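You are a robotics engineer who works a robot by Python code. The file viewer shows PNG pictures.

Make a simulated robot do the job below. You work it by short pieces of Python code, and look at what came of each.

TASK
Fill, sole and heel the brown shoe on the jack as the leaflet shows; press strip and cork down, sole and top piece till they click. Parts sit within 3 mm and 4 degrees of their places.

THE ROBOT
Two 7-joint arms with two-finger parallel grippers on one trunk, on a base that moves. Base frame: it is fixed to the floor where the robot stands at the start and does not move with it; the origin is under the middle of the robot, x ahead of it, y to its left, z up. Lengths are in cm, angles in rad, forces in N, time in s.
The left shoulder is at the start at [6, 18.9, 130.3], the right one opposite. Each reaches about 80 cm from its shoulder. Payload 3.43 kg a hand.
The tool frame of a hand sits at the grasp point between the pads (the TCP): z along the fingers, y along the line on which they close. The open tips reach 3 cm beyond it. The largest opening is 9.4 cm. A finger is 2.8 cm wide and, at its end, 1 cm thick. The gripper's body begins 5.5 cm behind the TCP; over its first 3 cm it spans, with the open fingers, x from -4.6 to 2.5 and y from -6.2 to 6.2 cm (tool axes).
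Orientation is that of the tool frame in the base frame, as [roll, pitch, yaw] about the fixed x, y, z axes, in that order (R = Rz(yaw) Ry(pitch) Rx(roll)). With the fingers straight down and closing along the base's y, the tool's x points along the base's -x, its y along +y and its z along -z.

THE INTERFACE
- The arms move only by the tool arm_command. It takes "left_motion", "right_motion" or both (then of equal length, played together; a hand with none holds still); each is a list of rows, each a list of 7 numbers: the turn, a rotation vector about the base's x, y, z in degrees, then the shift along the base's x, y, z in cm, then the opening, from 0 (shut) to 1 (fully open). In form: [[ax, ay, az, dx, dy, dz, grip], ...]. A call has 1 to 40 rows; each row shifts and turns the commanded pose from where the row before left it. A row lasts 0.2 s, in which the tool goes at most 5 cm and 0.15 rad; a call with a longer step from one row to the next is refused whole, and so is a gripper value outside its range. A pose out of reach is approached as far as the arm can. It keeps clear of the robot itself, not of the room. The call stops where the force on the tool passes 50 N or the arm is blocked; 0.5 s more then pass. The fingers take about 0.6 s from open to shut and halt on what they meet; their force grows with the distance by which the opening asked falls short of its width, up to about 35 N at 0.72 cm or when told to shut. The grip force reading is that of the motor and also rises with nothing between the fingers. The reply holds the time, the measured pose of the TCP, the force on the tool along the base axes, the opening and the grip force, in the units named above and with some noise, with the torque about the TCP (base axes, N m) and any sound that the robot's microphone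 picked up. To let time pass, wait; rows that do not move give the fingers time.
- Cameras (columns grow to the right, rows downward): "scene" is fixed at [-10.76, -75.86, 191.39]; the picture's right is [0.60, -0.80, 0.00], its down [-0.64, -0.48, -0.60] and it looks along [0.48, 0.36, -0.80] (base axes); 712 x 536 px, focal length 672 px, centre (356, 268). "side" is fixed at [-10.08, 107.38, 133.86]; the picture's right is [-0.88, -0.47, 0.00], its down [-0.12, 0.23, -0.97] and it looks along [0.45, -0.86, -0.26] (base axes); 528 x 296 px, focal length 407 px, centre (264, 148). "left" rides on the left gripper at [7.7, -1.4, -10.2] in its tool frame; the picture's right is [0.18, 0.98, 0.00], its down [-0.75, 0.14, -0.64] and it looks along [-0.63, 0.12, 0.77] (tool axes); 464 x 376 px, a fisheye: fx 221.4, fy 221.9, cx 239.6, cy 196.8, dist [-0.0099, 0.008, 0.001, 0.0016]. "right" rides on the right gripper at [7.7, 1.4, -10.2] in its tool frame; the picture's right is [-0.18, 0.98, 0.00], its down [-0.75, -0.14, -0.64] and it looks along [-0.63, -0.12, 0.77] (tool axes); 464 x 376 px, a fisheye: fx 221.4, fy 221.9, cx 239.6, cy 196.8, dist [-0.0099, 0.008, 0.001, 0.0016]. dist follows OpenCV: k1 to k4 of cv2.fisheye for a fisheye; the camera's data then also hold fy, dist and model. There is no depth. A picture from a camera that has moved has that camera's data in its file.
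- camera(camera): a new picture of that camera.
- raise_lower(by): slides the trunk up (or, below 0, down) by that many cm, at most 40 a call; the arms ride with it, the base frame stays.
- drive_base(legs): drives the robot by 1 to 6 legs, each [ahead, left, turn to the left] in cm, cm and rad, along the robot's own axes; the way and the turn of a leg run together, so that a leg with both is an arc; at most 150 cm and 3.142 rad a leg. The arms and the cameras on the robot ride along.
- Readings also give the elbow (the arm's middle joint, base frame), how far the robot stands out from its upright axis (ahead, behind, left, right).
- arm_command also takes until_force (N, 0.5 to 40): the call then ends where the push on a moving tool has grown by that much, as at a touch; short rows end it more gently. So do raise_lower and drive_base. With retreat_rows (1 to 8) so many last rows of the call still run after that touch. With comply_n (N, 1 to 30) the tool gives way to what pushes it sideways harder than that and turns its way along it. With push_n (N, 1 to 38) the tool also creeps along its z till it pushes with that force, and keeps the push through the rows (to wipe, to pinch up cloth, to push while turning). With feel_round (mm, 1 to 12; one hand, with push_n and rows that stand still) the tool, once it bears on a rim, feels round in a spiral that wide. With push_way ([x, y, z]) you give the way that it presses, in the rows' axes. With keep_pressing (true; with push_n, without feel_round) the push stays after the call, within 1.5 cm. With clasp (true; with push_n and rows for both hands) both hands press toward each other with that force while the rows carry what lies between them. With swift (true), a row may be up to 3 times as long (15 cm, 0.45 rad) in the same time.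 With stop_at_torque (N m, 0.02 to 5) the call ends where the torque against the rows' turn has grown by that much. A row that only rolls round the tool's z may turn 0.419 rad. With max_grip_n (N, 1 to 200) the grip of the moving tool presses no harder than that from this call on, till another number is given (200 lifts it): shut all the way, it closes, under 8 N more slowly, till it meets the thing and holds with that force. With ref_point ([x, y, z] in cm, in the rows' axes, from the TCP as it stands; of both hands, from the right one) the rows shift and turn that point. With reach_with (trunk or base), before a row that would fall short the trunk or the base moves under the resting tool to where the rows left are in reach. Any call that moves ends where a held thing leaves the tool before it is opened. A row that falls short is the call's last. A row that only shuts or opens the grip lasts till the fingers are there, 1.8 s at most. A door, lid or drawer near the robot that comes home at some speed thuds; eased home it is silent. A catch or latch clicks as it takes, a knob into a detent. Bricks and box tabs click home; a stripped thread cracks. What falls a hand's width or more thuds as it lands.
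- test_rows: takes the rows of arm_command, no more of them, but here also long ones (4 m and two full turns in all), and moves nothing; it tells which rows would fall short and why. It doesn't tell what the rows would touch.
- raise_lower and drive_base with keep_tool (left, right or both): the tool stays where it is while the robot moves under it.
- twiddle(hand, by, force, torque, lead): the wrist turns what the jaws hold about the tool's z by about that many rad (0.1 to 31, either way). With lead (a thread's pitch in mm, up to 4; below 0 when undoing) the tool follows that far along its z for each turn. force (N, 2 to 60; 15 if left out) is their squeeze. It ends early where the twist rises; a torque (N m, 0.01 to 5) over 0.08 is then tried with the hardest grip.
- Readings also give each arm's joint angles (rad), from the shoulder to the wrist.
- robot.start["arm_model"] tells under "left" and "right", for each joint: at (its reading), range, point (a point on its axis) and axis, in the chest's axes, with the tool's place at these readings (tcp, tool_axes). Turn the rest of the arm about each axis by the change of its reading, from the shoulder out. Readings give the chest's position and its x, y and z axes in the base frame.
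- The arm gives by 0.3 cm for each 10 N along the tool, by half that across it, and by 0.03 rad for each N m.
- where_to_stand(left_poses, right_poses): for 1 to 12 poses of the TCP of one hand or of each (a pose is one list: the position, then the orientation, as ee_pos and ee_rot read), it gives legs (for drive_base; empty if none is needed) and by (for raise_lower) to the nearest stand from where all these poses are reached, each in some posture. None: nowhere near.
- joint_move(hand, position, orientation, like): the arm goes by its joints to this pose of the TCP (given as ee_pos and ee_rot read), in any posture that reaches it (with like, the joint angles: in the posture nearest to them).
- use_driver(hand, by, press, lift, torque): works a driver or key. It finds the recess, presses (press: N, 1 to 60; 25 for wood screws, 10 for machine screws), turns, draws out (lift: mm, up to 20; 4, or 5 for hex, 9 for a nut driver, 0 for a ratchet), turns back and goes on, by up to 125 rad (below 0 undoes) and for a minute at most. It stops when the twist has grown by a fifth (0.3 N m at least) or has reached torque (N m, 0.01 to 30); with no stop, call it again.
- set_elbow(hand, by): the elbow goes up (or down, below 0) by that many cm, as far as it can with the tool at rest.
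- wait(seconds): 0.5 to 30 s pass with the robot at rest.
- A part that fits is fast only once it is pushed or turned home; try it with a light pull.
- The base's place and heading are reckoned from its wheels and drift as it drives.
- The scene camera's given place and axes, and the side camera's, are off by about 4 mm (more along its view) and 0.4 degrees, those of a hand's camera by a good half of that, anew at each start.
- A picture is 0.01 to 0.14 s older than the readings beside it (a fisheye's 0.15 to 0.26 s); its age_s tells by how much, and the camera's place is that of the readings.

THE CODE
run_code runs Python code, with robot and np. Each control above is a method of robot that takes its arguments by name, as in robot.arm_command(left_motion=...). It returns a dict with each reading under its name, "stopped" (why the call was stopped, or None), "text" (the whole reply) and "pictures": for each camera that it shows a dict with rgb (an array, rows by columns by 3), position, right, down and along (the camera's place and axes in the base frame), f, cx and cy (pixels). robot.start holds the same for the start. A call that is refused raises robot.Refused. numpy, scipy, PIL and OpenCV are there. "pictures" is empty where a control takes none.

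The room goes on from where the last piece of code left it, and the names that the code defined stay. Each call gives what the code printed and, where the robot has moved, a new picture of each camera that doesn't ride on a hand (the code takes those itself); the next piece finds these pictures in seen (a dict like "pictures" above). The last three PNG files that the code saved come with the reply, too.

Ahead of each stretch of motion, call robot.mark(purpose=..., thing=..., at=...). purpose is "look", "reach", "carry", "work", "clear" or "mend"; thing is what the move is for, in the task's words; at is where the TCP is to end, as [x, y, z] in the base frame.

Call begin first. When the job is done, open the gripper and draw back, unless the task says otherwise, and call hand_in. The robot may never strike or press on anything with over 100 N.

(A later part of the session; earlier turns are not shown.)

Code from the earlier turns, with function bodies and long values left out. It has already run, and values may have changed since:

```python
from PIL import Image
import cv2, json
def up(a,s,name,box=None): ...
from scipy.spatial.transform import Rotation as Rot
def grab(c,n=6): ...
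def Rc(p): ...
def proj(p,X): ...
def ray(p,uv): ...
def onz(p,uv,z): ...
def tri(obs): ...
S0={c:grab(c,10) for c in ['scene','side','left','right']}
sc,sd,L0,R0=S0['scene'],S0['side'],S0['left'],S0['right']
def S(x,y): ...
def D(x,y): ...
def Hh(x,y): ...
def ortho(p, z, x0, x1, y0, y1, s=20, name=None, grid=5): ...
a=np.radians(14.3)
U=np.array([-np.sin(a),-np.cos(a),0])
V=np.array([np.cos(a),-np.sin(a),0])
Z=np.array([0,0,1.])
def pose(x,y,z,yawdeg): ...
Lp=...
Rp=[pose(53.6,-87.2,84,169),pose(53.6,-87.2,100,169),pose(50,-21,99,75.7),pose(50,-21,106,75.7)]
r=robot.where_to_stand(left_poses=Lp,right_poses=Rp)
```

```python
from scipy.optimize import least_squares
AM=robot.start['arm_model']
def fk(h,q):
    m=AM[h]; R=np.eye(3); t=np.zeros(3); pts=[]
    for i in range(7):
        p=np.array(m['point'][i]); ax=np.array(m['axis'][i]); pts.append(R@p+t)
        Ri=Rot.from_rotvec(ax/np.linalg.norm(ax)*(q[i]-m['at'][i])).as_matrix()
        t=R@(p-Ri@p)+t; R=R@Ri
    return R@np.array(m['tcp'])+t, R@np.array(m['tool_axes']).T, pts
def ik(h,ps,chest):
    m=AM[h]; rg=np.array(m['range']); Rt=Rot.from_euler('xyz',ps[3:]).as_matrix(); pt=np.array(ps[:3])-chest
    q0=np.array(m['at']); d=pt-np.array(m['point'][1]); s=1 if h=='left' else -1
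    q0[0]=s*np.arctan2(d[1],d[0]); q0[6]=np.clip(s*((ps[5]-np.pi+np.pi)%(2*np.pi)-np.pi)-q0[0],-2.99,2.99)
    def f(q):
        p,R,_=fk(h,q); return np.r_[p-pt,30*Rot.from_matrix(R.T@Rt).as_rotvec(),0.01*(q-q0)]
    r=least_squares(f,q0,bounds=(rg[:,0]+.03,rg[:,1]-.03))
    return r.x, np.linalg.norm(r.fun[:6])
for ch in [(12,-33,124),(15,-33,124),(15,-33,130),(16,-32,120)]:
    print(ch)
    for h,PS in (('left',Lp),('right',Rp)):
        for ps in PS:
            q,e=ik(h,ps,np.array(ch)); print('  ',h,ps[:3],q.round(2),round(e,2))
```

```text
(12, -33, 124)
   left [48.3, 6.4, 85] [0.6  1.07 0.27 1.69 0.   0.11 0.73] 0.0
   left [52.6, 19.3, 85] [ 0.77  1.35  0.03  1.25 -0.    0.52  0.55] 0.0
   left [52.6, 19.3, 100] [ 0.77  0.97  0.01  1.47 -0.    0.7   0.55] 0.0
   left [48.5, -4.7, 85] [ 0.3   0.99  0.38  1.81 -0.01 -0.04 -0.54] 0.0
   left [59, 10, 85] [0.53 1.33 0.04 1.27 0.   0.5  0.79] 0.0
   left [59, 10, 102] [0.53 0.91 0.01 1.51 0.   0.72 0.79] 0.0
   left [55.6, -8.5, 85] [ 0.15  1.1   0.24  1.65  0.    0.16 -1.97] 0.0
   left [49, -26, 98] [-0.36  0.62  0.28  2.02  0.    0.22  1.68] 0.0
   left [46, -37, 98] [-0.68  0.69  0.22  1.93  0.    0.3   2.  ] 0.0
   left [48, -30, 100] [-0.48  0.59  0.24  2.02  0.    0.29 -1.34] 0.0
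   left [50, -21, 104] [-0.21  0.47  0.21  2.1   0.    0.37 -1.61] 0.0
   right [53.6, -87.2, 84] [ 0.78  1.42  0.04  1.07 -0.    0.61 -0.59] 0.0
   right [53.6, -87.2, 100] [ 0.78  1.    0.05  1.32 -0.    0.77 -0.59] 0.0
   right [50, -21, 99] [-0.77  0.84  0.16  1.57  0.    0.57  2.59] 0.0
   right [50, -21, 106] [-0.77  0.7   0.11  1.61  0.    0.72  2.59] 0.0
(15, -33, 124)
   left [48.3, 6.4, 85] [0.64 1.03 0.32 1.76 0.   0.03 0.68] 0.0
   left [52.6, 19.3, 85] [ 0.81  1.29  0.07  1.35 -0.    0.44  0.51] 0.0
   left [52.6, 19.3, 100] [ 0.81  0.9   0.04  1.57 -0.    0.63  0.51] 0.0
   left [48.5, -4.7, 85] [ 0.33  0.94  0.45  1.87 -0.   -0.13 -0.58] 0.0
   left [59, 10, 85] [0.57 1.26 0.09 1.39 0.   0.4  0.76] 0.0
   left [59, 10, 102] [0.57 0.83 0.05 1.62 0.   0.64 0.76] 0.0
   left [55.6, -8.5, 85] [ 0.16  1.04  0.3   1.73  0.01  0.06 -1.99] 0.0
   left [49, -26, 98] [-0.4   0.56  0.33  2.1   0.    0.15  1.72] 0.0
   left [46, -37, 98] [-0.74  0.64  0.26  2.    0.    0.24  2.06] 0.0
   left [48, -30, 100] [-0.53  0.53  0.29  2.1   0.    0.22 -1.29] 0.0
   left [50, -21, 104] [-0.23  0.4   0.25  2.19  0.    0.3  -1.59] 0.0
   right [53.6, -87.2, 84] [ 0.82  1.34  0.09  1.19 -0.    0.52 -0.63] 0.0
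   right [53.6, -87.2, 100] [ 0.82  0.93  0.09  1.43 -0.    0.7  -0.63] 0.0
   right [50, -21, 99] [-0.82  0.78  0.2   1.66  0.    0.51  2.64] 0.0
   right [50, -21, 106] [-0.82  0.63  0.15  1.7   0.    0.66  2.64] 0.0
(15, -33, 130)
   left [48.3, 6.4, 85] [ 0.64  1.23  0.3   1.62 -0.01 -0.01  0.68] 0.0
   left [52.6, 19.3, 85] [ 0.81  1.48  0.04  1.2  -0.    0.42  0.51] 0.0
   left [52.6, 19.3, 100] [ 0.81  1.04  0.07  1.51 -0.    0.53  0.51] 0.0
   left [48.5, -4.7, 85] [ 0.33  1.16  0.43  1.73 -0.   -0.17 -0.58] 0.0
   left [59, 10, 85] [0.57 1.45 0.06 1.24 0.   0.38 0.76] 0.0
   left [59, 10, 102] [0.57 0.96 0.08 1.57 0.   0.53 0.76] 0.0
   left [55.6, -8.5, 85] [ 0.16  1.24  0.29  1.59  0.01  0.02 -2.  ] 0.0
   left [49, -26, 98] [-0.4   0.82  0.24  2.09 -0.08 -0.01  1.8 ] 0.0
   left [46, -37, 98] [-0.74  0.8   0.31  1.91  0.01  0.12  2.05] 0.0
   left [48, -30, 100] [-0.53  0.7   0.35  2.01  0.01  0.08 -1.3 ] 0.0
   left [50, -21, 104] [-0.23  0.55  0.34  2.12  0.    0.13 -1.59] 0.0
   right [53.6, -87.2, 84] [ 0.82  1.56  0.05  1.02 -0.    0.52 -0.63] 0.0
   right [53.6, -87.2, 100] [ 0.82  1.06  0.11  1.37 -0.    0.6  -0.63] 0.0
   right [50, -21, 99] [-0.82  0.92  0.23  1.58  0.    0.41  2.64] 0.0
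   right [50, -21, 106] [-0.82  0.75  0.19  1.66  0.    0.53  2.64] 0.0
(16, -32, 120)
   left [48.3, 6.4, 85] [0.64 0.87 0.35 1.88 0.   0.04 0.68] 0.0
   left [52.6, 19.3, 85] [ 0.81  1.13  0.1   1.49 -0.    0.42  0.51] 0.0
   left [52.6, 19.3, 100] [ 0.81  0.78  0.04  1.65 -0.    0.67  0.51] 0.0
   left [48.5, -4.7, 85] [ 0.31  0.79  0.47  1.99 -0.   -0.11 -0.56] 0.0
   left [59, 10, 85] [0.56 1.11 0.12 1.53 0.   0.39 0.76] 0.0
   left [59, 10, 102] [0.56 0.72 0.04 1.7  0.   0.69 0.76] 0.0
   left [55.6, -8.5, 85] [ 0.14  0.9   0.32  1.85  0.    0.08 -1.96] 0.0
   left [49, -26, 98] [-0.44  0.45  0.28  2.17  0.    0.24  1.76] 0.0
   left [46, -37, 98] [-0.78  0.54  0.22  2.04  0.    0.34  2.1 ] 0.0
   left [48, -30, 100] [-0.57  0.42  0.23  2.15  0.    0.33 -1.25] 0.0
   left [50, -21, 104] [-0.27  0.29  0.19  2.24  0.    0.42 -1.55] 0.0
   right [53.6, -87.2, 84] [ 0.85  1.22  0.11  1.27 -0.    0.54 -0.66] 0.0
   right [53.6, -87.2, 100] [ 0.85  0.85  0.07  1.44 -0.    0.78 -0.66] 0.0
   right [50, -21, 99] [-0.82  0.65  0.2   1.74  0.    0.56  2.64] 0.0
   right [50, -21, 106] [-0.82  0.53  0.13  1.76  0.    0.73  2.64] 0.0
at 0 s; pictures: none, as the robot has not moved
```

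```python
Lp2=Lp+[pose(48.5,-4.7,100,200)]
for ch in [(12,-33,118),(12,-34,116),(11,-35,118),(13,-35,118),(12,-35,120)]:
    print(ch)
    for h,PS in (('left',Lp2),('right',Rp)):
        o=[ik(h,ps,np.array(ch)) for ps in PS]
        print('  ',h,'j6',[round(q[5],2) for q,e in o],'j4',[round(q[3],2) for q,e in o],'err',round(max(e for q,e in o),2))
```

```text
(12, -33, 118)
   left j6 [np.float64(0.19), np.float64(0.57), np.float64(0.82), np.float64(0.05), np.float64(0.55), np.float64(0.84), np.float64(0.23), np.float64(0.38), np.float64(0.45), np.float64(0.46), np.float64(0.56), np.float64(0.41)] j4 [np.float64(1.81), np.float64(1.36), np.float64(1.49), np.float64(1.94), np.float64(1.39), np.float64(1.52), np.float64(1.76), np.float64(2.08), np.float64(1.98), np.float64(2.07), np.float64(2.12), np.float64(2.14)] err 0.0
   right j6 [np.float64(0.64), np.float64(0.88), np.float64(0.7), np.float64(0.87)] j4 [np.float64(1.2), np.float64(1.34), np.float64(1.61), np.float64(1.6)] err 0.0
(12, -34, 116)
   left j6 [np.float64(0.24), np.float64(0.61), np.float64(0.88), np.float64(0.09), np.float64(0.59), np.float64(0.91), np.float64(0.27), np.float64(0.43), np.float64(0.49), np.float64(0.51), np.float64(0.62), np.float64(0.48)] j4 [np.float64(1.82), np.float64(1.36), np.float64(1.45), np.float64(1.97), np.float64(1.39), np.float64(1.49), np.float64(1.79), np.float64(2.11), np.float64(2.01), np.float64(2.09), np.float64(2.12), np.float64(2.13)] err 0.0
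   right j6 [np.float64(0.63), np.float64(0.91), np.float64(0.76), np.float64(0.93)] j4 [np.float64(1.27), np.float64(1.38), np.float64(1.58), np.float64(1.68)] err 0.0
(11, -35, 118)
   left j6 [np.float64(0.25), np.float64(0.65), np.float64(0.88), np.float64(0.09), np.float64(0.62), np.float64(0.9), np.float64(0.27), np.float64(0.39), np.float64(0.44), np.float64(0.46), np.float64(0.57), np.float64(0.45)] j4 [np.float64(1.74), np.float64(1.25), np.float64(1.38), np.float64(1.9), np.float64(1.29), np.float64(1.42), np.float64(1.72), np.float64(2.07), np.float64(2.0), np.float64(2.07), np.float64(2.1), np.float64(2.08)] err 0.0
   right j6 [np.float64(0.61), np.float64(0.86), np.float64(0.76), np.float64(0.92)] j4 [np.float64(1.24), np.float64(1.38), np.float64(1.51), np.float64(1.51)] err 0.0
(13, -35, 118)
   left j6 [np.float64(0.2), np.float64(0.59), np.float64(0.84), np.float64(0.04), np.float64(0.55), np.float64(0.85), np.float64(0.21), np.float64(0.34), np.float64(0.4), np.float64(0.42), np.float64(0.53), np.float64(0.41)] j4 [np.float64(1.8), np.float64(1.33), np.float64(1.45), np.float64(1.95), np.float64(1.38), np.float64(1.51), np.float64(1.78), np.float64(2.13), np.float64(2.05), np.float64(2.13), np.float64(2.17), np.float64(2.14)] err 0.0
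   right j6 [np.float64(0.56), np.float64(0.82), np.float64(0.72), np.float64(0.89)] j4 [np.float64(1.31), np.float64(1.45), np.float64(1.58), np.float64(1.57)] err 0.0
(12, -35, 120)
   left j6 [np.float64(0.19), np.float64(0.6), np.float64(0.82), np.float64(0.03), np.float64(0.57), np.float64(0.83), np.float64(0.21), np.float64(0.31), np.float64(0.37), np.float64(0.38), np.float64(0.48), np.float64(0.37)] j4 [np.float64(1.74), np.float64(1.26), np.float64(1.41), np.float64(1.88), np.float64(1.3), np.float64(1.47), np.float64(1.72), np.float64(2.09), np.float64(2.01), np.float64(2.09), np.float64(2.13), np.float64(2.1)] err 0.0
   right j6 [np.float64(0.57), np.float64(0.8), np.float64(0.69), np.float64(0.85)] j4 [np.float64(1.24), np.float64(1.41), np.float64(1.54), np.float64(1.55)] err 0.0
at 0 s; pictures: none, as the robot has not moved
```

```python
def show(r,h=None):
    for k in r:
        if k in('text','pictures','arm_model'): continue
        if h and (k.startswith('left') or k.startswith('right')) and not k.startswith(h): continue
        if h and k in ('stands out','chest axes','trunk travel left (down, up)','robot x, y, heading',h+'_elbow'): continue
        print(k,r[k],end=' | ')
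    print()
robot.mark(purpose='reach',thing='shank on the parts board',at=[38.6,1.3,114])
r=robot.drive_base(legs=[[12,-34,0]]); print(r['text'])
VL={}; VR={}
VL['d']=grab('left',6); VR['d']=grab('right',6)
r=robot.raise_lower(by=-10); print(r['text'])
VL['e']=grab('left',6); VR['e']=grab('right',6)
up(VL['e']['rgb'],2.5,'a.png'); up(VR['e']['rgb'],2.5,'b.png')
```

```text
time_s: 2.8
left_ee_pos: [38.25, 1.88, 123.96]
left_ee_rot: [3.141, 0.0, -3.134]
left_force: [-0.2, 0.2, 0.9]
left_ft_torque: [-0.03, 0.02, 0.01]
left_grip_width: 9.38
left_grasp_force: 0.1
left_joint angles: [0.672, 0.03, 0.042, 2.311, 0.0, 0.761, -0.672]
left_elbow: [21.7, -11.06, 161.5]
right_ee_pos: [43.45, -48.52, 124.37]
right_ee_rot: [-3.141, -0.002, -3.134]
right_force: [0.9, -0.1, -0.4]
right_ft_torque: [0.04, 0.0, -0.01]
right_grip_width: 9.41
right_grasp_force: 0.1
right_joint angles: [-0.14, -0.047, 0.138, 2.269, 0.0, 0.78, 0.14]
right_elbow: [21.99, -51.68, 161.66]
trunk travel left (down, up): [-87.5, 11.5]
robot x, y, heading: [11.77, -33.29, 0.006]
stands out: [36.2, 23.3, 41.3, 26.3]
chest position: [11.91, -33.59, 130.31]
chest axes: [[1.0, 0.0072, -0.0009], [-0.0072, 1.0, 0.0005], [0.0009, -0.0005, 1.0]]
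time_s: 4.5
left_ee_pos: [38.09, 1.95, 113.97]
left_ee_rot: [3.141, 0.001, -3.134]
left_force: [-0.3, 0.6, -0.3]
left_ft_torque: [0.0, 0.02, 0.0]
left_grip_width: 9.38
left_grasp_force: 0.1
left_joint angles: [0.672, 0.038, 0.037, 2.318, 0.0, 0.749, -0.672]
left_elbow: [21.82, -11.32, 152.03]
right_ee_pos: [43.41, -48.36, 114.23]
right_ee_rot: [-3.141, 0.0, -3.134]
right_force: [0.0, -0.3, -0.6]
right_ft_torque: [0.01, 0.02, 0.01]
right_grip_width: 9.41
right_grasp_force: 0.0
right_joint angles: [-0.141, -0.049, 0.154, 2.264, 0.0, 0.773, 0.141]
right_elbow: [22.19, -51.63, 151.71]
trunk travel left (down, up): [-77.5, 21.5]
robot x, y, heading: [11.76, -33.28, 0.006]
stands out: [36.1, 23.3, 41.4, 26.2]
chest position: [11.79, -33.44, 120.53]
chest axes: [[1.0, 0.0073, -0.0003], [-0.0073, 1.0, -0.0004], [0.0003, 0.0004, 1.0]]
at 5 s; pictures: scene, side, a.png, b.png
```

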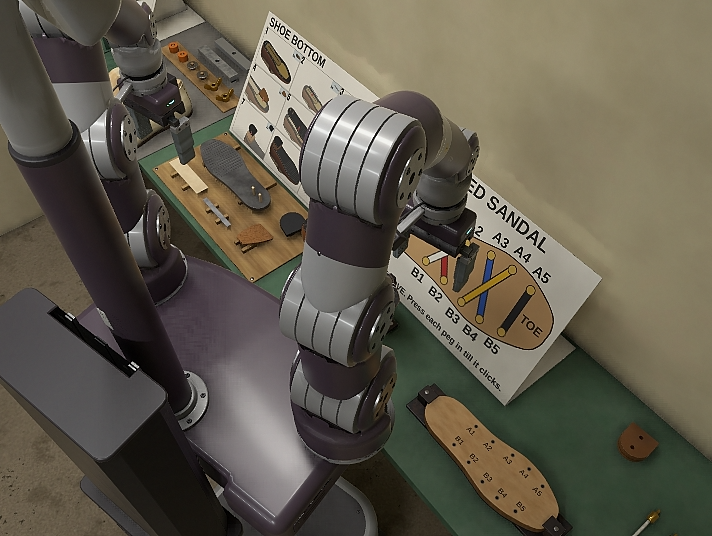

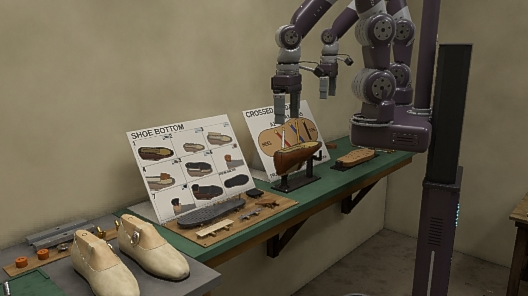

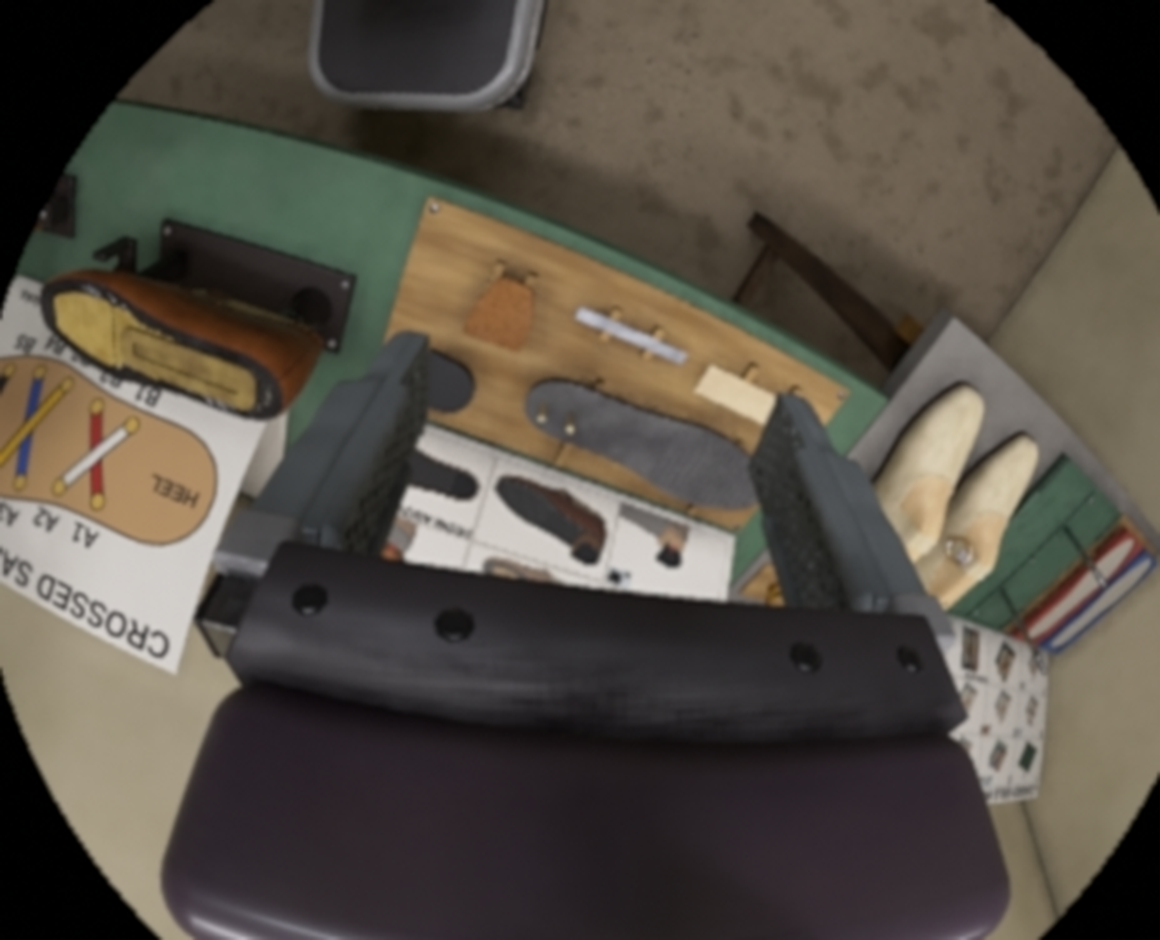

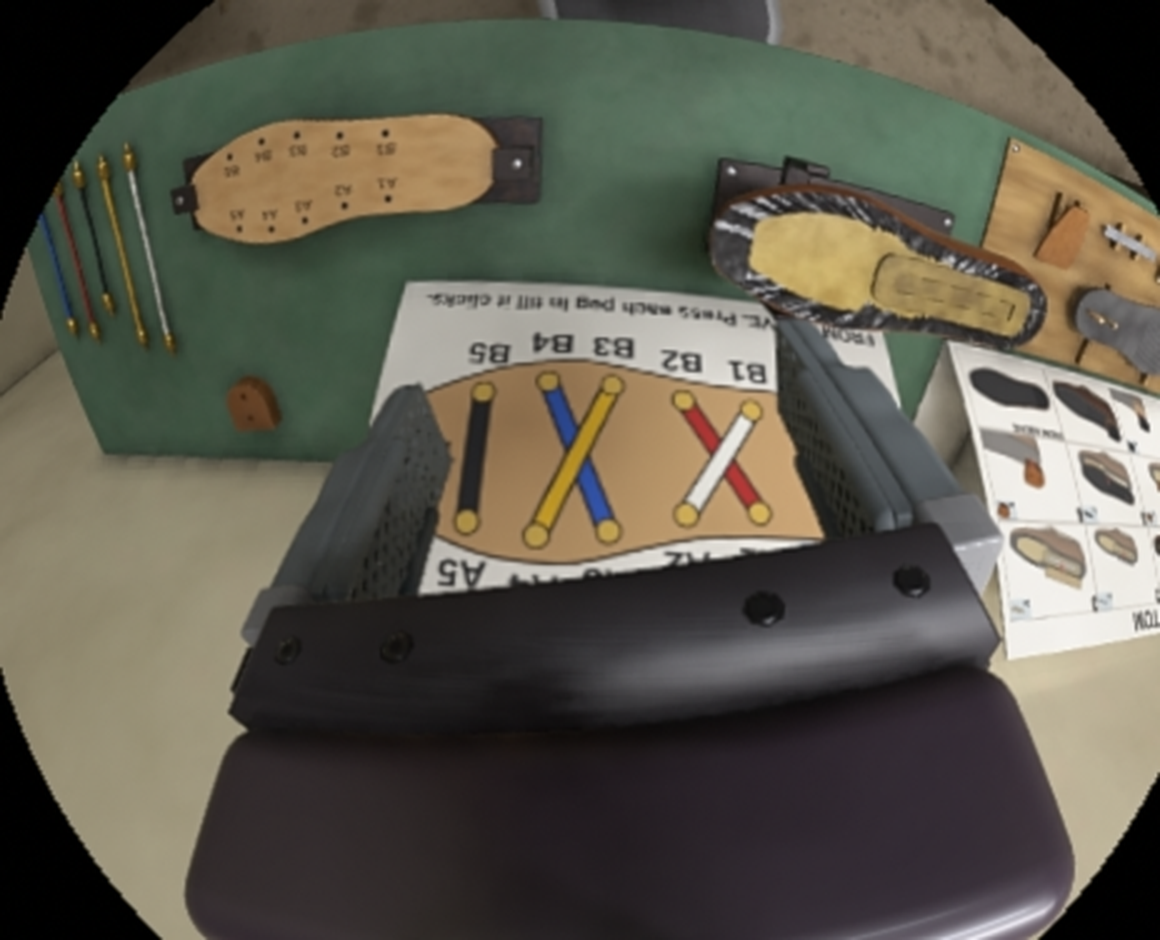

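```python
r=robot.camera(camera='left'); print(r.keys()); print(r['text'])
ps=[robot.camera(camera='left')['pictures']['left'] for i in range(20)]
print(np.std([p['position'] for p in ps],0),np.std([p['right'] for p in ps],0),np.mean([p['position'] for p in ps],0))
print([ (p['position'],p['right']) for p in ps[:3]])
print(np.std([p['rgb'].astype(float) for p in ps],0).mean())
```

```text
dict_keys(['stopped', 'text', 'taken', 'pictures'])
taken
[3.55271368e-15 1.11022302e-16 0.00000000e+00] [8.32667268e-17 2.22044605e-16 2.16840434e-19] [ 30.41   0.6  124.05]
[(array([ 30.41,   0.6 , 124.05]), array([-1.918e-01,  9.815e-01, -5.000e-04])), (array([ 30.41,   0.6 , 124.05]), array([-1.918e-01,  9.815e-01, -5.000e-04])), (array([ 30.41,   0.6 , 124.05]), array([-1.918e-01,  9.815e-01, -5.000e-04]))]
4.137211698596786
at 5 s; pictures: none, as the robot has not moved
```

```python
from scipy.interpolate import CubicSpline, PchipInterpolator
def Ry(yawdeg): return Rot.from_euler('xyz',[np.pi,0,np.radians(yawdeg)])
CMD={'left':dict(p=np.array([38.17,1.92,113.96]),yaw=180.42,tilt=np.zeros(3),g=1.0),
     'right':dict(p=np.array([43.43,-48.44,114.3]),yaw=180.42,tilt=np.zeros(3),g=1.0)}
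LOG=[]
def state(h): c=CMD[h]; return np.r_[c['p'],c['yaw'],c['tilt'],c['g']]
def Rof(s): return Rot.from_rotvec(np.radians(s[4:7]))*Ry(s[3])
def mkpath(h,wps,n=None,vmax=4.0,wmax=7.0,nmin=3):
    S_=[state(h)]
    for w in wps:
        s=S_[-1].copy()
        if 'p' in w: s[:3]=w['p']
        if 'd' in w: s[:3]+=w['d']
        if 'yaw' in w: s[3]=w['yaw']
        if 'tilt' in w: s[4:7]=w['tilt']
        if 'g' in w: s[7]=w['g']
        S_.append(s)
    S_=np.array(S_); d=np.diff(S_,axis=0)
    seg=np.maximum.reduce([np.linalg.norm(d[:,:3],axis=1)/vmax,np.hypot(d[:,3],np.linalg.norm(d[:,4:7],axis=1))/wmax,np.full(len(d),.3)])
    T=np.r_[0,np.cumsum(seg)]; f=PchipInterpolator(T,S_,axis=0)
    def gen(n):
        t=np.linspace(0,1,n+1); k=min(.35,2.5/n)
        tt=np.linspace(0,1,2001); v=np.minimum(1,np.minimum(tt,1-tt)/k); v=v*v*(3-2*v)*.85+.15; c=np.cumsum(v); c=(c-c[0])/(c[-1]-c[0])
        Q=f(np.interp(t,tt,c)*T[-1]); rows=[]
        for a_,b_ in zip(Q[:-1],Q[1:]):
            rows.append(list(np.degrees((Rof(b_)*Rof(a_).inv()).as_rotvec()))+list(b_[:3]-a_[:3])+[float(np.clip(b_[7],0,1))])
        return np.array(rows),Q
    if n is None:
        n=max(nmin,int(T[-1]))
        while True:
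            rows,Q=gen(n)
            if np.linalg.norm(rows[:,3:6],axis=1).max()<=min(4.9,vmax*1.15) and np.linalg.norm(rows[:,:3],axis=1).max()<=min(8.5,wmax*1.15): break
            n+=1
    return gen(n)
def setcmd(h,s): CMD[h]=dict(p=s[:3].copy(),yaw=s[3],tilt=s[4:7].copy(),g=s[7])
def rep(r,hs):
    global LAST; LAST=r
    print('t',r['time_s'],'stopped',r['stopped'])
    for h in hs:
        Rm=Rot.from_euler('xyz',r[h+'_ee_rot']); e=np.degrees((Rm*Rof(state(h)).inv()).as_rotvec())
        print(' ',h,'pos',r[h+'_ee_pos'],'cmd',CMD[h]['p'].round(2),'roterr',e.round(2),'F',r[h+'_force'],'T',r[h+'_ft_torque'],'w',r[h+'_grip_width'],'gf',r[h+'_grasp_force'],'q',r[h+'_joint angles'])
    known=('time_s','left_','right_','trunk','robot x','stands out','chest')
    for l in r['text'].split('\n'):
        if not l.startswith(known): print('  >>',l)
    LOG.append(({h:state(h) for h in CMD},{k:v for k,v in r.items() if k!='pictures'}))
def go(left=None,right=None,vmax=4.0,wmax=7.0,nmin=3,hold=0,test=False,**kw):
    W={h:w for h,w in (('left',left),('right',right)) if w}
    n=max(len(mkpath(h,w,None,vmax,wmax,nmin)[0]) for h,w in W.items())
    PP={h:mkpath(h,w,n) for h,w in W.items()}
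    args={h+'_motion':PP[h][0].tolist()+[[0,0,0,0,0,0,float(PP[h][0][-1][6])]]*hold for h in W}
    if test:
        print(n,'rows',robot.test_rows(**args)['text']); return PP
    r=robot.arm_command(**args,**kw)
    for h in W: setcmd(h,PP[h][1][-1])
    rep(r,W); return r
def G(w): return w/9.4
def look(h,name,n=10):
    p=grab(h,n); p['cmd']=state(h); p['ee']=np.array(LAST[h+'_ee_pos']); p['eerot']=np.array(LAST[h+'_ee_rot']); p['w']=LAST[h+'_grip_width']
    (VL if h=='left' else VR)[name]=p; return p
Lw=[dict(p=[47.0,5.2,99],yaw=240,g=G(5)),dict(p=[48.3,6.4,94],yaw=255.7,g=G(4))]
Rw=[dict(p=[45.5,-68,109],yaw=175),dict(p=[49,-84,101],yaw=169)]
_=go(Lw,Rw,test=True)
```

```text
12 rows every row is in reach
at 5 s; pictures: scene, side
```

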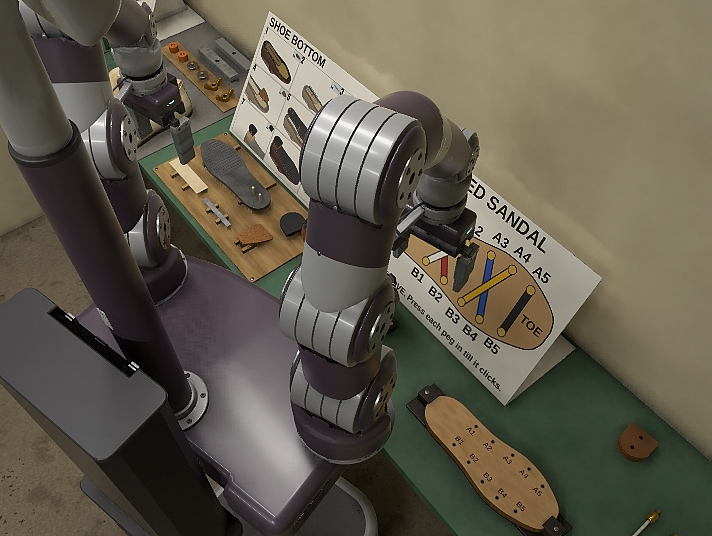

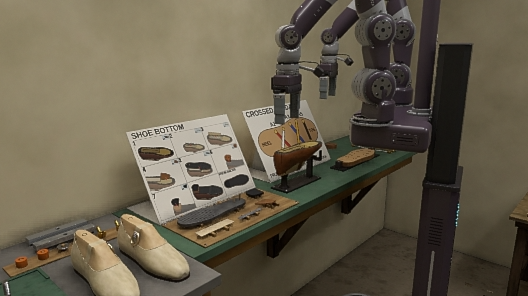

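```python
t=robot.test_rows(left_motion=mkpath('left',Lw,16)[0].tolist(),right_motion=mkpath('right',Rw,16)[0].tolist()); print(t['text'])
```

```text
every row is in reach
at 5 s; pictures: scene, side
```

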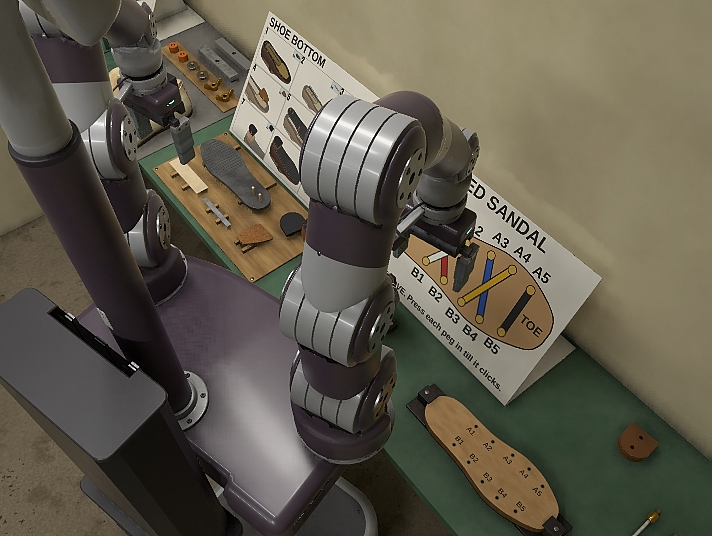

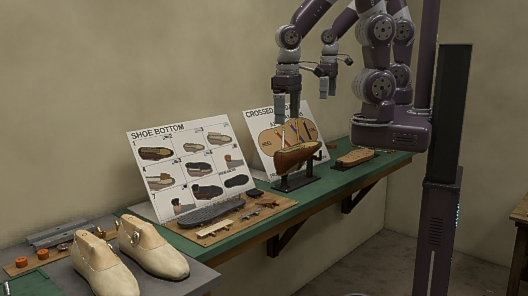

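```python
robot.mark(purpose='reach',thing='shank',at=[48.3,6.4,94])
r=go(Lw,Rw)
look('left','s1'); look('right','h0')
up(VL['s1']['rgb'],3,'a.png'); up(VR['h0']['rgb'],2.5,'b.png')
```

```text
t 8.4 stopped None
  left pos [48.1, 6.47, 93.99] cmd [48.3  6.4 94. ] roterr [ 0.17 -0.01  0.19] F [0.1, -0.3, -0.5] T [-0.02, 0.01, -0.01] w 4.0 gf 0.0 q [0.599, 0.698, 0.241, 1.887, -0.002, 0.312, 0.721]
  right pos [48.86, -84.28, 101.21] cmd [ 49. -84. 101.] roterr [-0.    0.18  0.02] F [-0.6, -0.6, -0.1] T [0.0, -0.01, 0.01] w 9.41 gf 0.2 q [0.81, 0.682, 0.194, 1.573, -0.005, 0.695, -0.607]
  >> left joints allow a turn about the tool's z of: [3.665, -2.269]
  >> right joints allow a turn about the tool's z of: [3.491, -2.269]
at 8 s; pictures: scene, side, a.png, b.png
```

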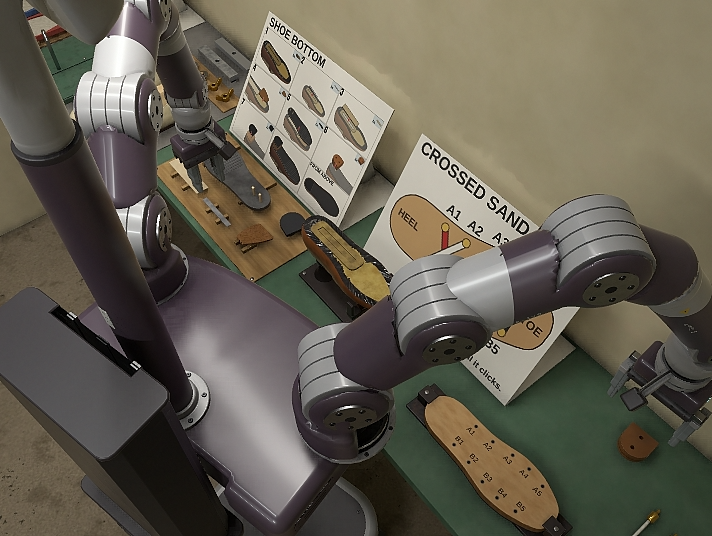

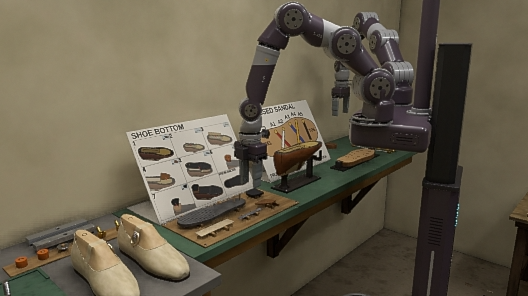

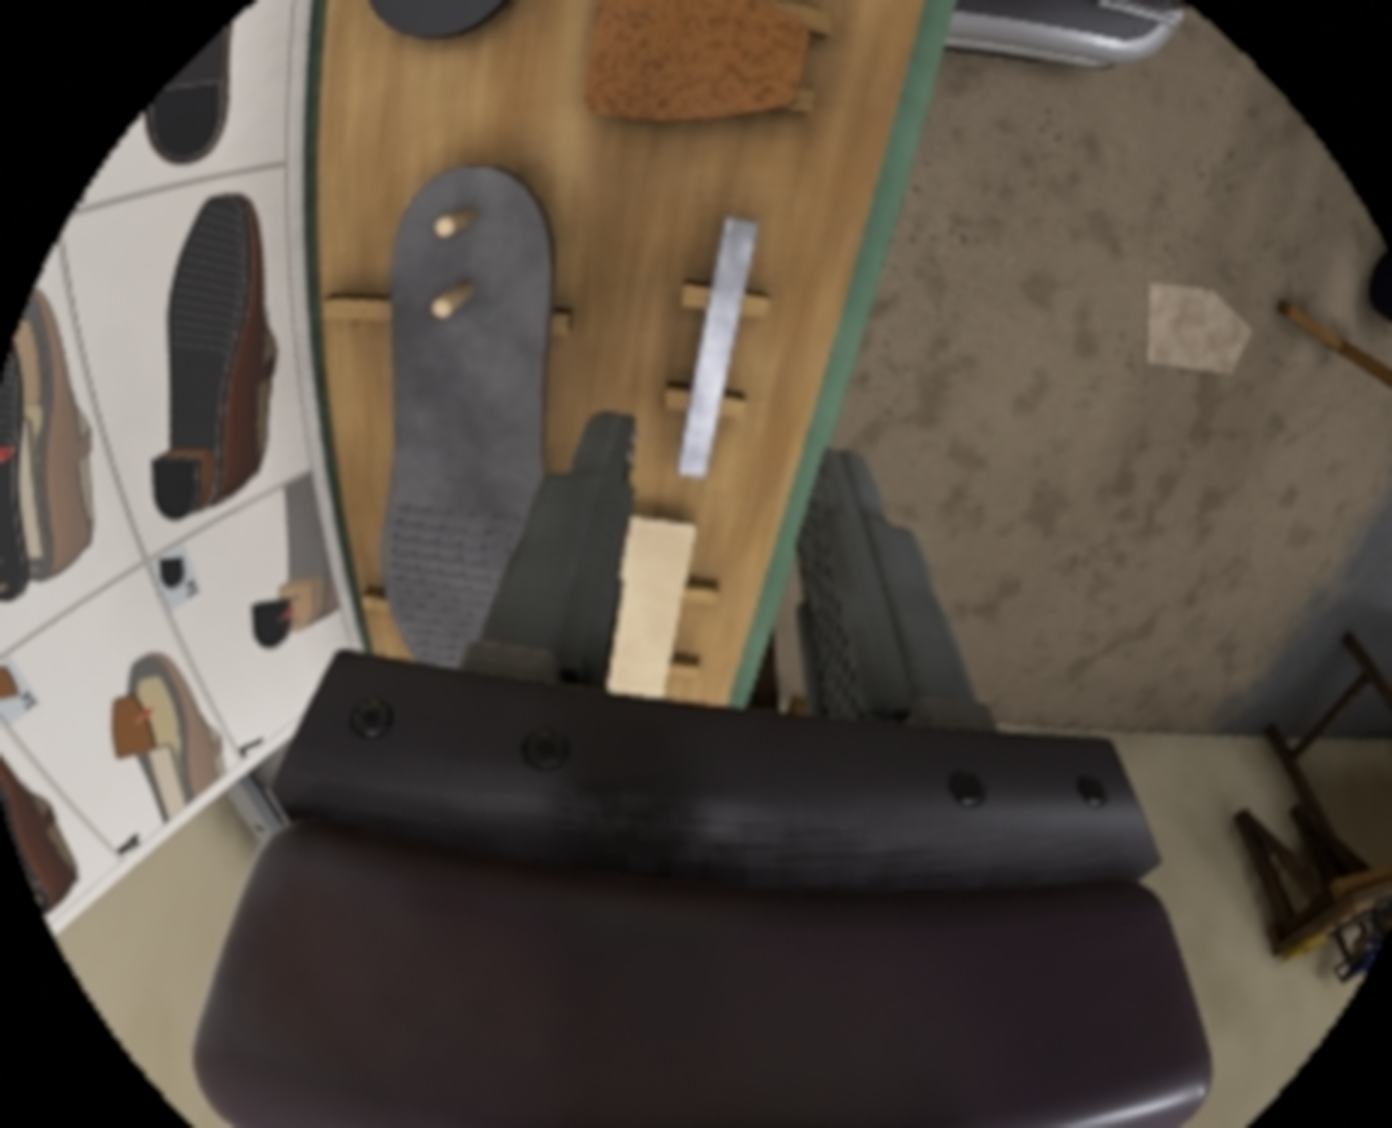

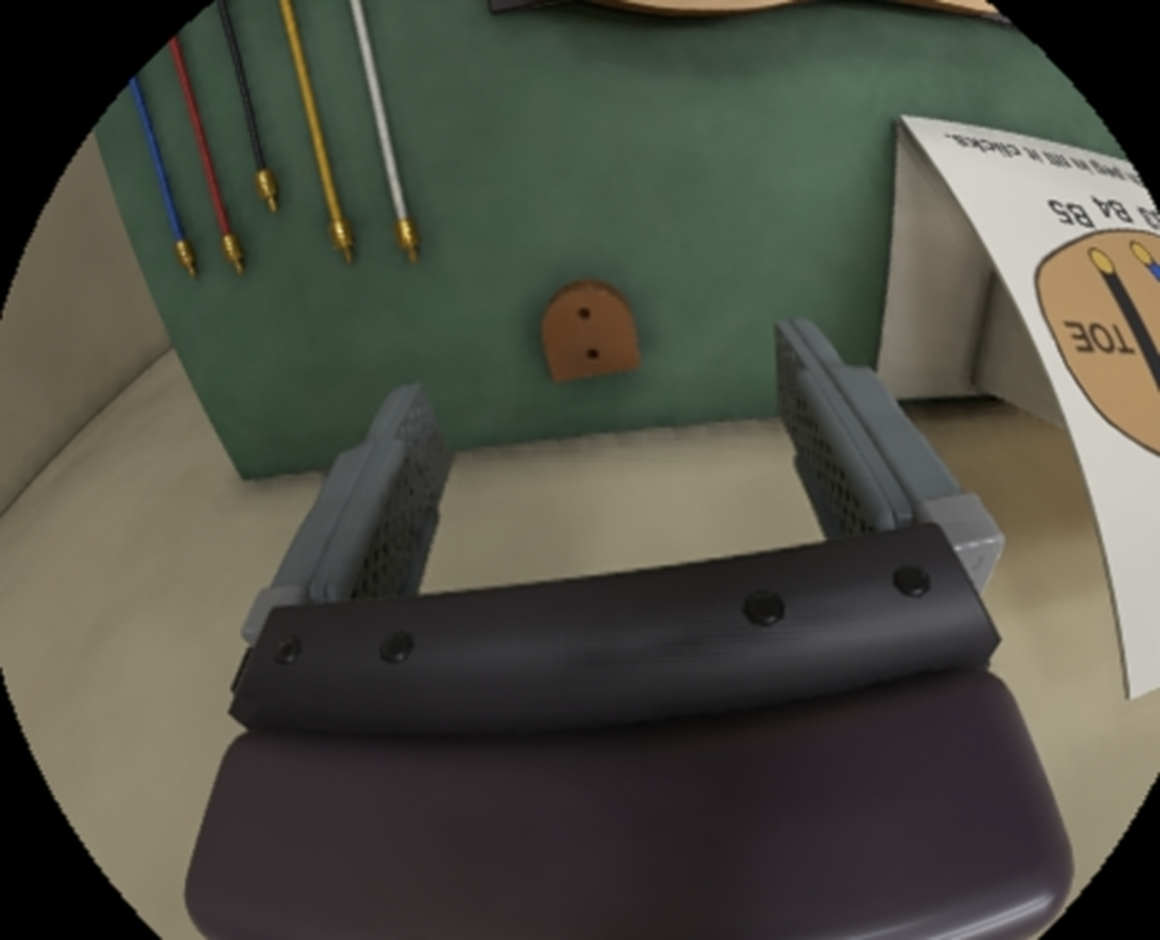

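```python
def uvw(X): X=np.asarray(X,float); return np.stack([X@U,X@V,X[...,2]],-1)
def xyz(u,v=None,z=None):
    if v is None: u,v,z=u
    return np.multiply.outer(u,U)+np.multiply.outer(v,V)+np.multiply.outer(z,Z)
def ob(p,z,u0,u1,v0,v1,s=40,name=None,grid=1,gain=1,alpha=.18):
    us=u0+(np.arange(int(round((u1-u0)*s)))+.5)/s; vs=v1-(np.arange(int(round((v1-v0)*s)))+.5)/s
    Um,Vm=np.meshgrid(us,vs); Zm=z(Um,Vm) if callable(z) else np.full_like(Um,z)
    uv=proj(p,xyz(Um,Vm,Zm)).astype(np.float32)-OFF
    im=cv2.remap(p['rgb'],uv[...,0],uv[...,1],cv2.INTER_CUBIC)
    if gain!=1: im=(255*(im/255.)**(1/gain)).astype(np.uint8)
    im=np.ascontiguousarray(im)
    if grid:
        ov=im.copy()
        for v in np.arange(np.ceil(v0/grid)*grid,v1,grid):
            r=int(round((v1-v)*s)); cv2.line(ov,(0,r),(im.shape[1],r),(0,255,255),1)
        for u in np.arange(np.ceil(u0/grid)*grid,u1,grid):
            c=int(round((u-u0)*s)); cv2.line(ov,(c,0),(c,im.shape[0]),(0,255,255),1)
        im=cv2.addWeighted(im,1-alpha,ov,alpha,0)
        for v in np.arange(np.ceil(v0/grid)*grid,v1,grid):
            cv2.putText(im,'%g'%v,(2,int((v1-v)*s)-2),0,.42,(255,255,0),1)
        for u in np.arange(np.ceil(u0/grid)*grid,u1,grid):
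            cv2.putText(im,'%g'%u,(int((u-u0)*s)+2,12),0,.42,(255,255,0),1)
    if name: Image.fromarray(im).save(name)
    return im
OFF=np.float32(0.0)
def stack(ims,name,ax=0): Image.fromarray(np.concatenate(ims,ax)).save(name)
stack([ob(p,82.2,-26,-2,41,50,50) for p in (VL['s1'],VL['e'],sc)],'a.png')
def T3(x,y): return np.array([x/3-.5,y/3-.5])
for nm,a_,b_ in [('peg1',T3(445,227),Hh(541,418)),('peg2',T3(442,308),Hh(569,429)),('shank end',T3(741,220),Hh(578,314)),('shank end2',T3(692,476),Hh(686,358)),('strip c',T3(695,524),Hh(711,365))]:
    X,e=tri([(VL['s1'],a_),(VL['e'],b_)]); print(nm,uvw(X).round(2),e)
# finger tips overlay
def toolframe(p): return p['ee'],Rot.from_euler('xyz',p['eerot']).as_matrix()
def mount(p):
    t,R=toolframe(p); return R.T@(p['position']-t), Rc(p)@R
print(mount(VL['s1']),mount(VR['h0']))
def fingers(p,w=None,s=4,box=(130,90,350,260)):
    t,R=toolframe(p); w=p['w'] if w is None else w
    im=np.array(Image.fromarray(p['rgb']).crop(box).resize(((box[2]-box[0])*s,(box[3]-box[1])*s),Image.BICUBIC))
    im=(255*(im/255.)**.7).astype(np.uint8)
    for sg in (1,-1):
        for x in (-1.4,1.4):
            for y in (w/2,w/2+1):
                for z in (3,0):
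                    q=(proj(p,t+R@np.array([x,sg*y,z]))+.5-box[:2])*s
                    cv2.circle(im,tuple(int(round(c)) for c in q),2,(255,0,0) if z==3 else (0,255,0),-1)
    return im
Image.fromarray(fingers(VL['s1'],s=6)).save('b.png')
```

```text
peg1 [-14.36  54.17  84.09] [array([ 0.3, -1.2]), array([0.4, 0.3])]
peg2 [-16.89  53.94  84.57] [array([ 0.8, -1.3]), array([0.4, 0.6])]
shank end [-13.56  45.14  81.49] [array([-0.,  0.]), array([-0., -0.])]
shank end2 [-23.72  44.96  81.21] [array([ 0.6, -0.9]), array([0.3, 0.5])]
strip c [-25.93  44.48  81.34] [array([ 0.4, -0.6]), array([0.2, 0.4])]
(array([  7.60275981,  -1.37605658, -10.20367147]), array([[ 1.84122021e-01,  9.82966610e-01, -5.69811864e-04],
       [-7.52966408e-01,  1.40759132e-01, -6.42860689e-01],
       [-6.31765972e-01,  1.18777286e-01,  7.65969270e-01]])) (array([  7.72155438,   1.51730291, -10.23778247]), array([[-0.18368827,  0.98296418,  0.00106639],
       [-0.7534828 , -0.13998869, -0.64238048],
       [-0.63142753, -0.11882864,  0.76637973]]))
at 8 s; pictures: a.png, b.png
```

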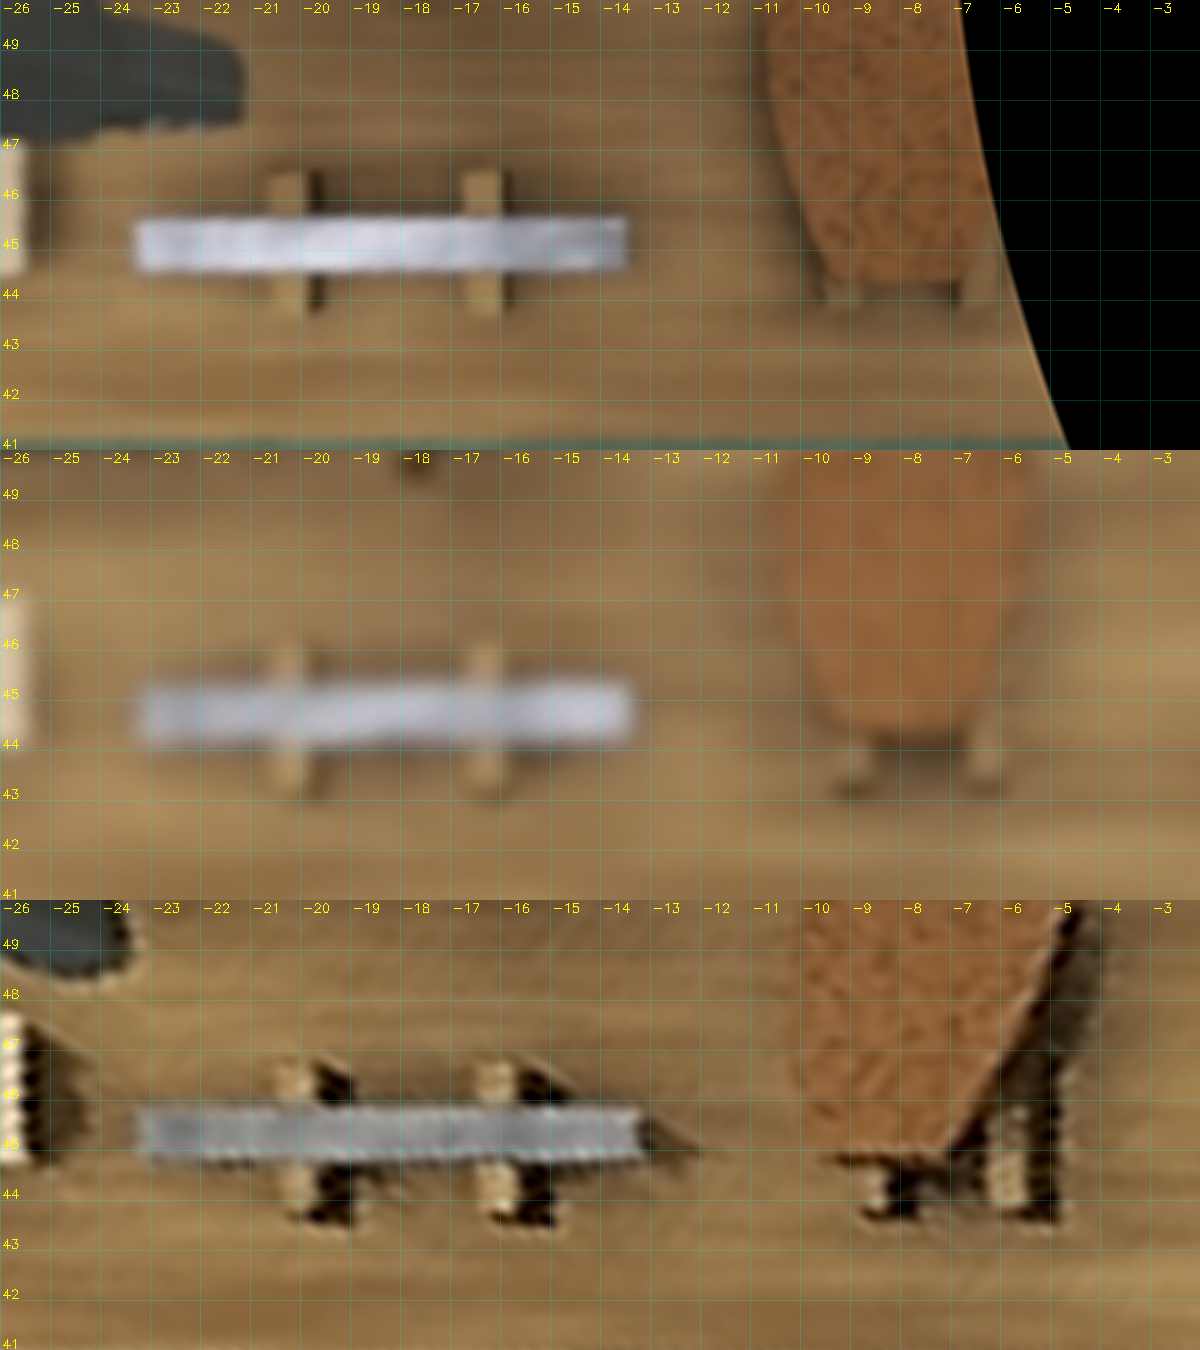

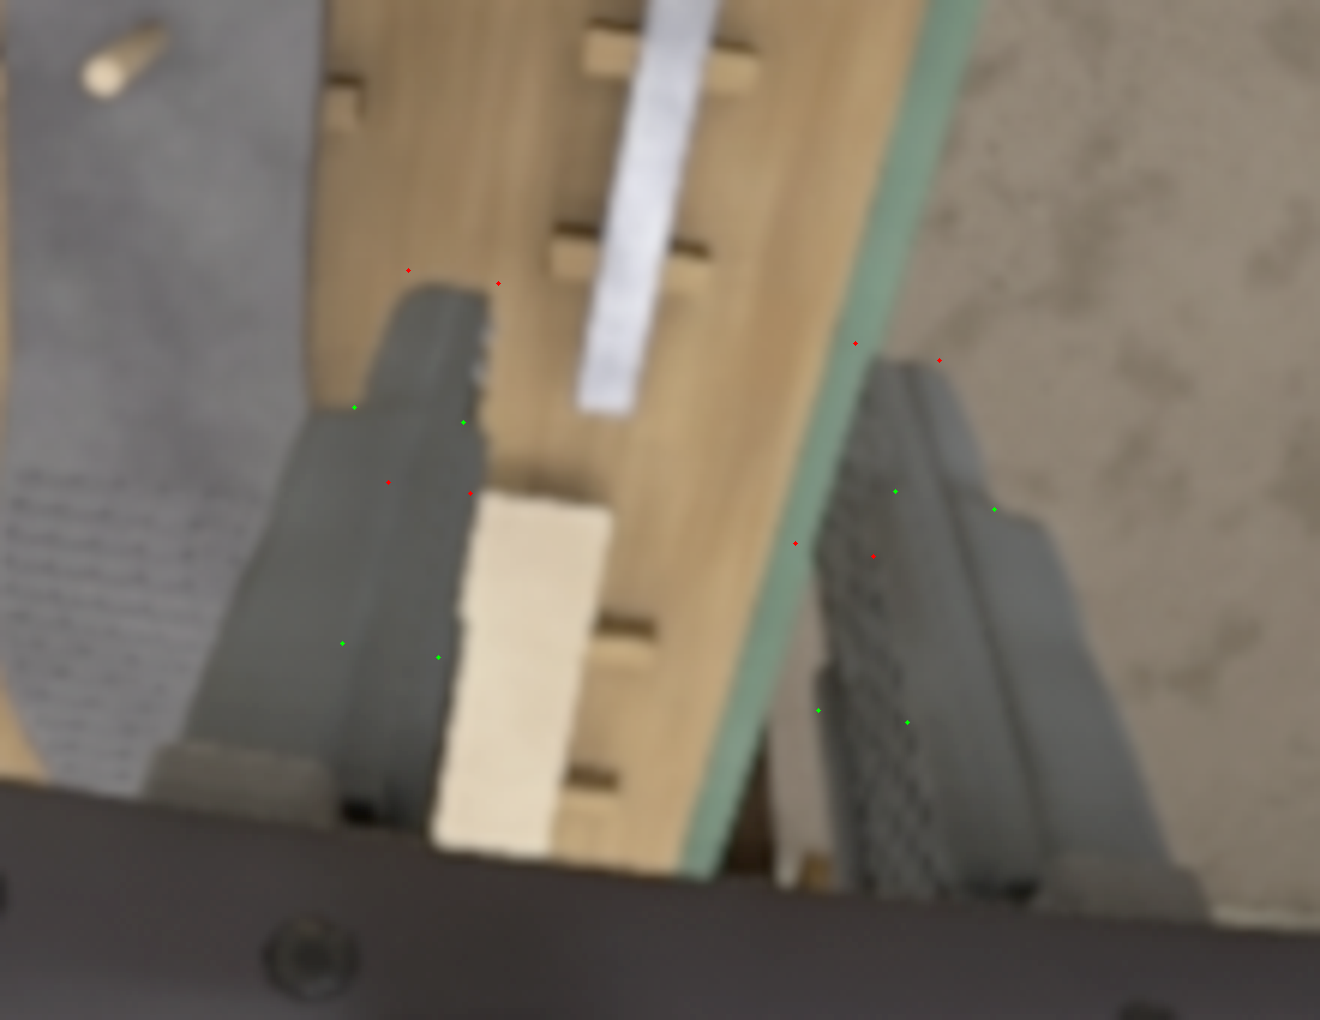

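```python
stack([ob(p,94.5,3,33,48,59,42,gain=1.3) for p in (sc,VR['e'],VL['e'])],'a.png')
up((255*(sc['rgb']/255.)**.75).astype(np.uint8),11,'b.png',(295,208,405,318))
```

```text
at 8 s; pictures: a.png, b.png
```

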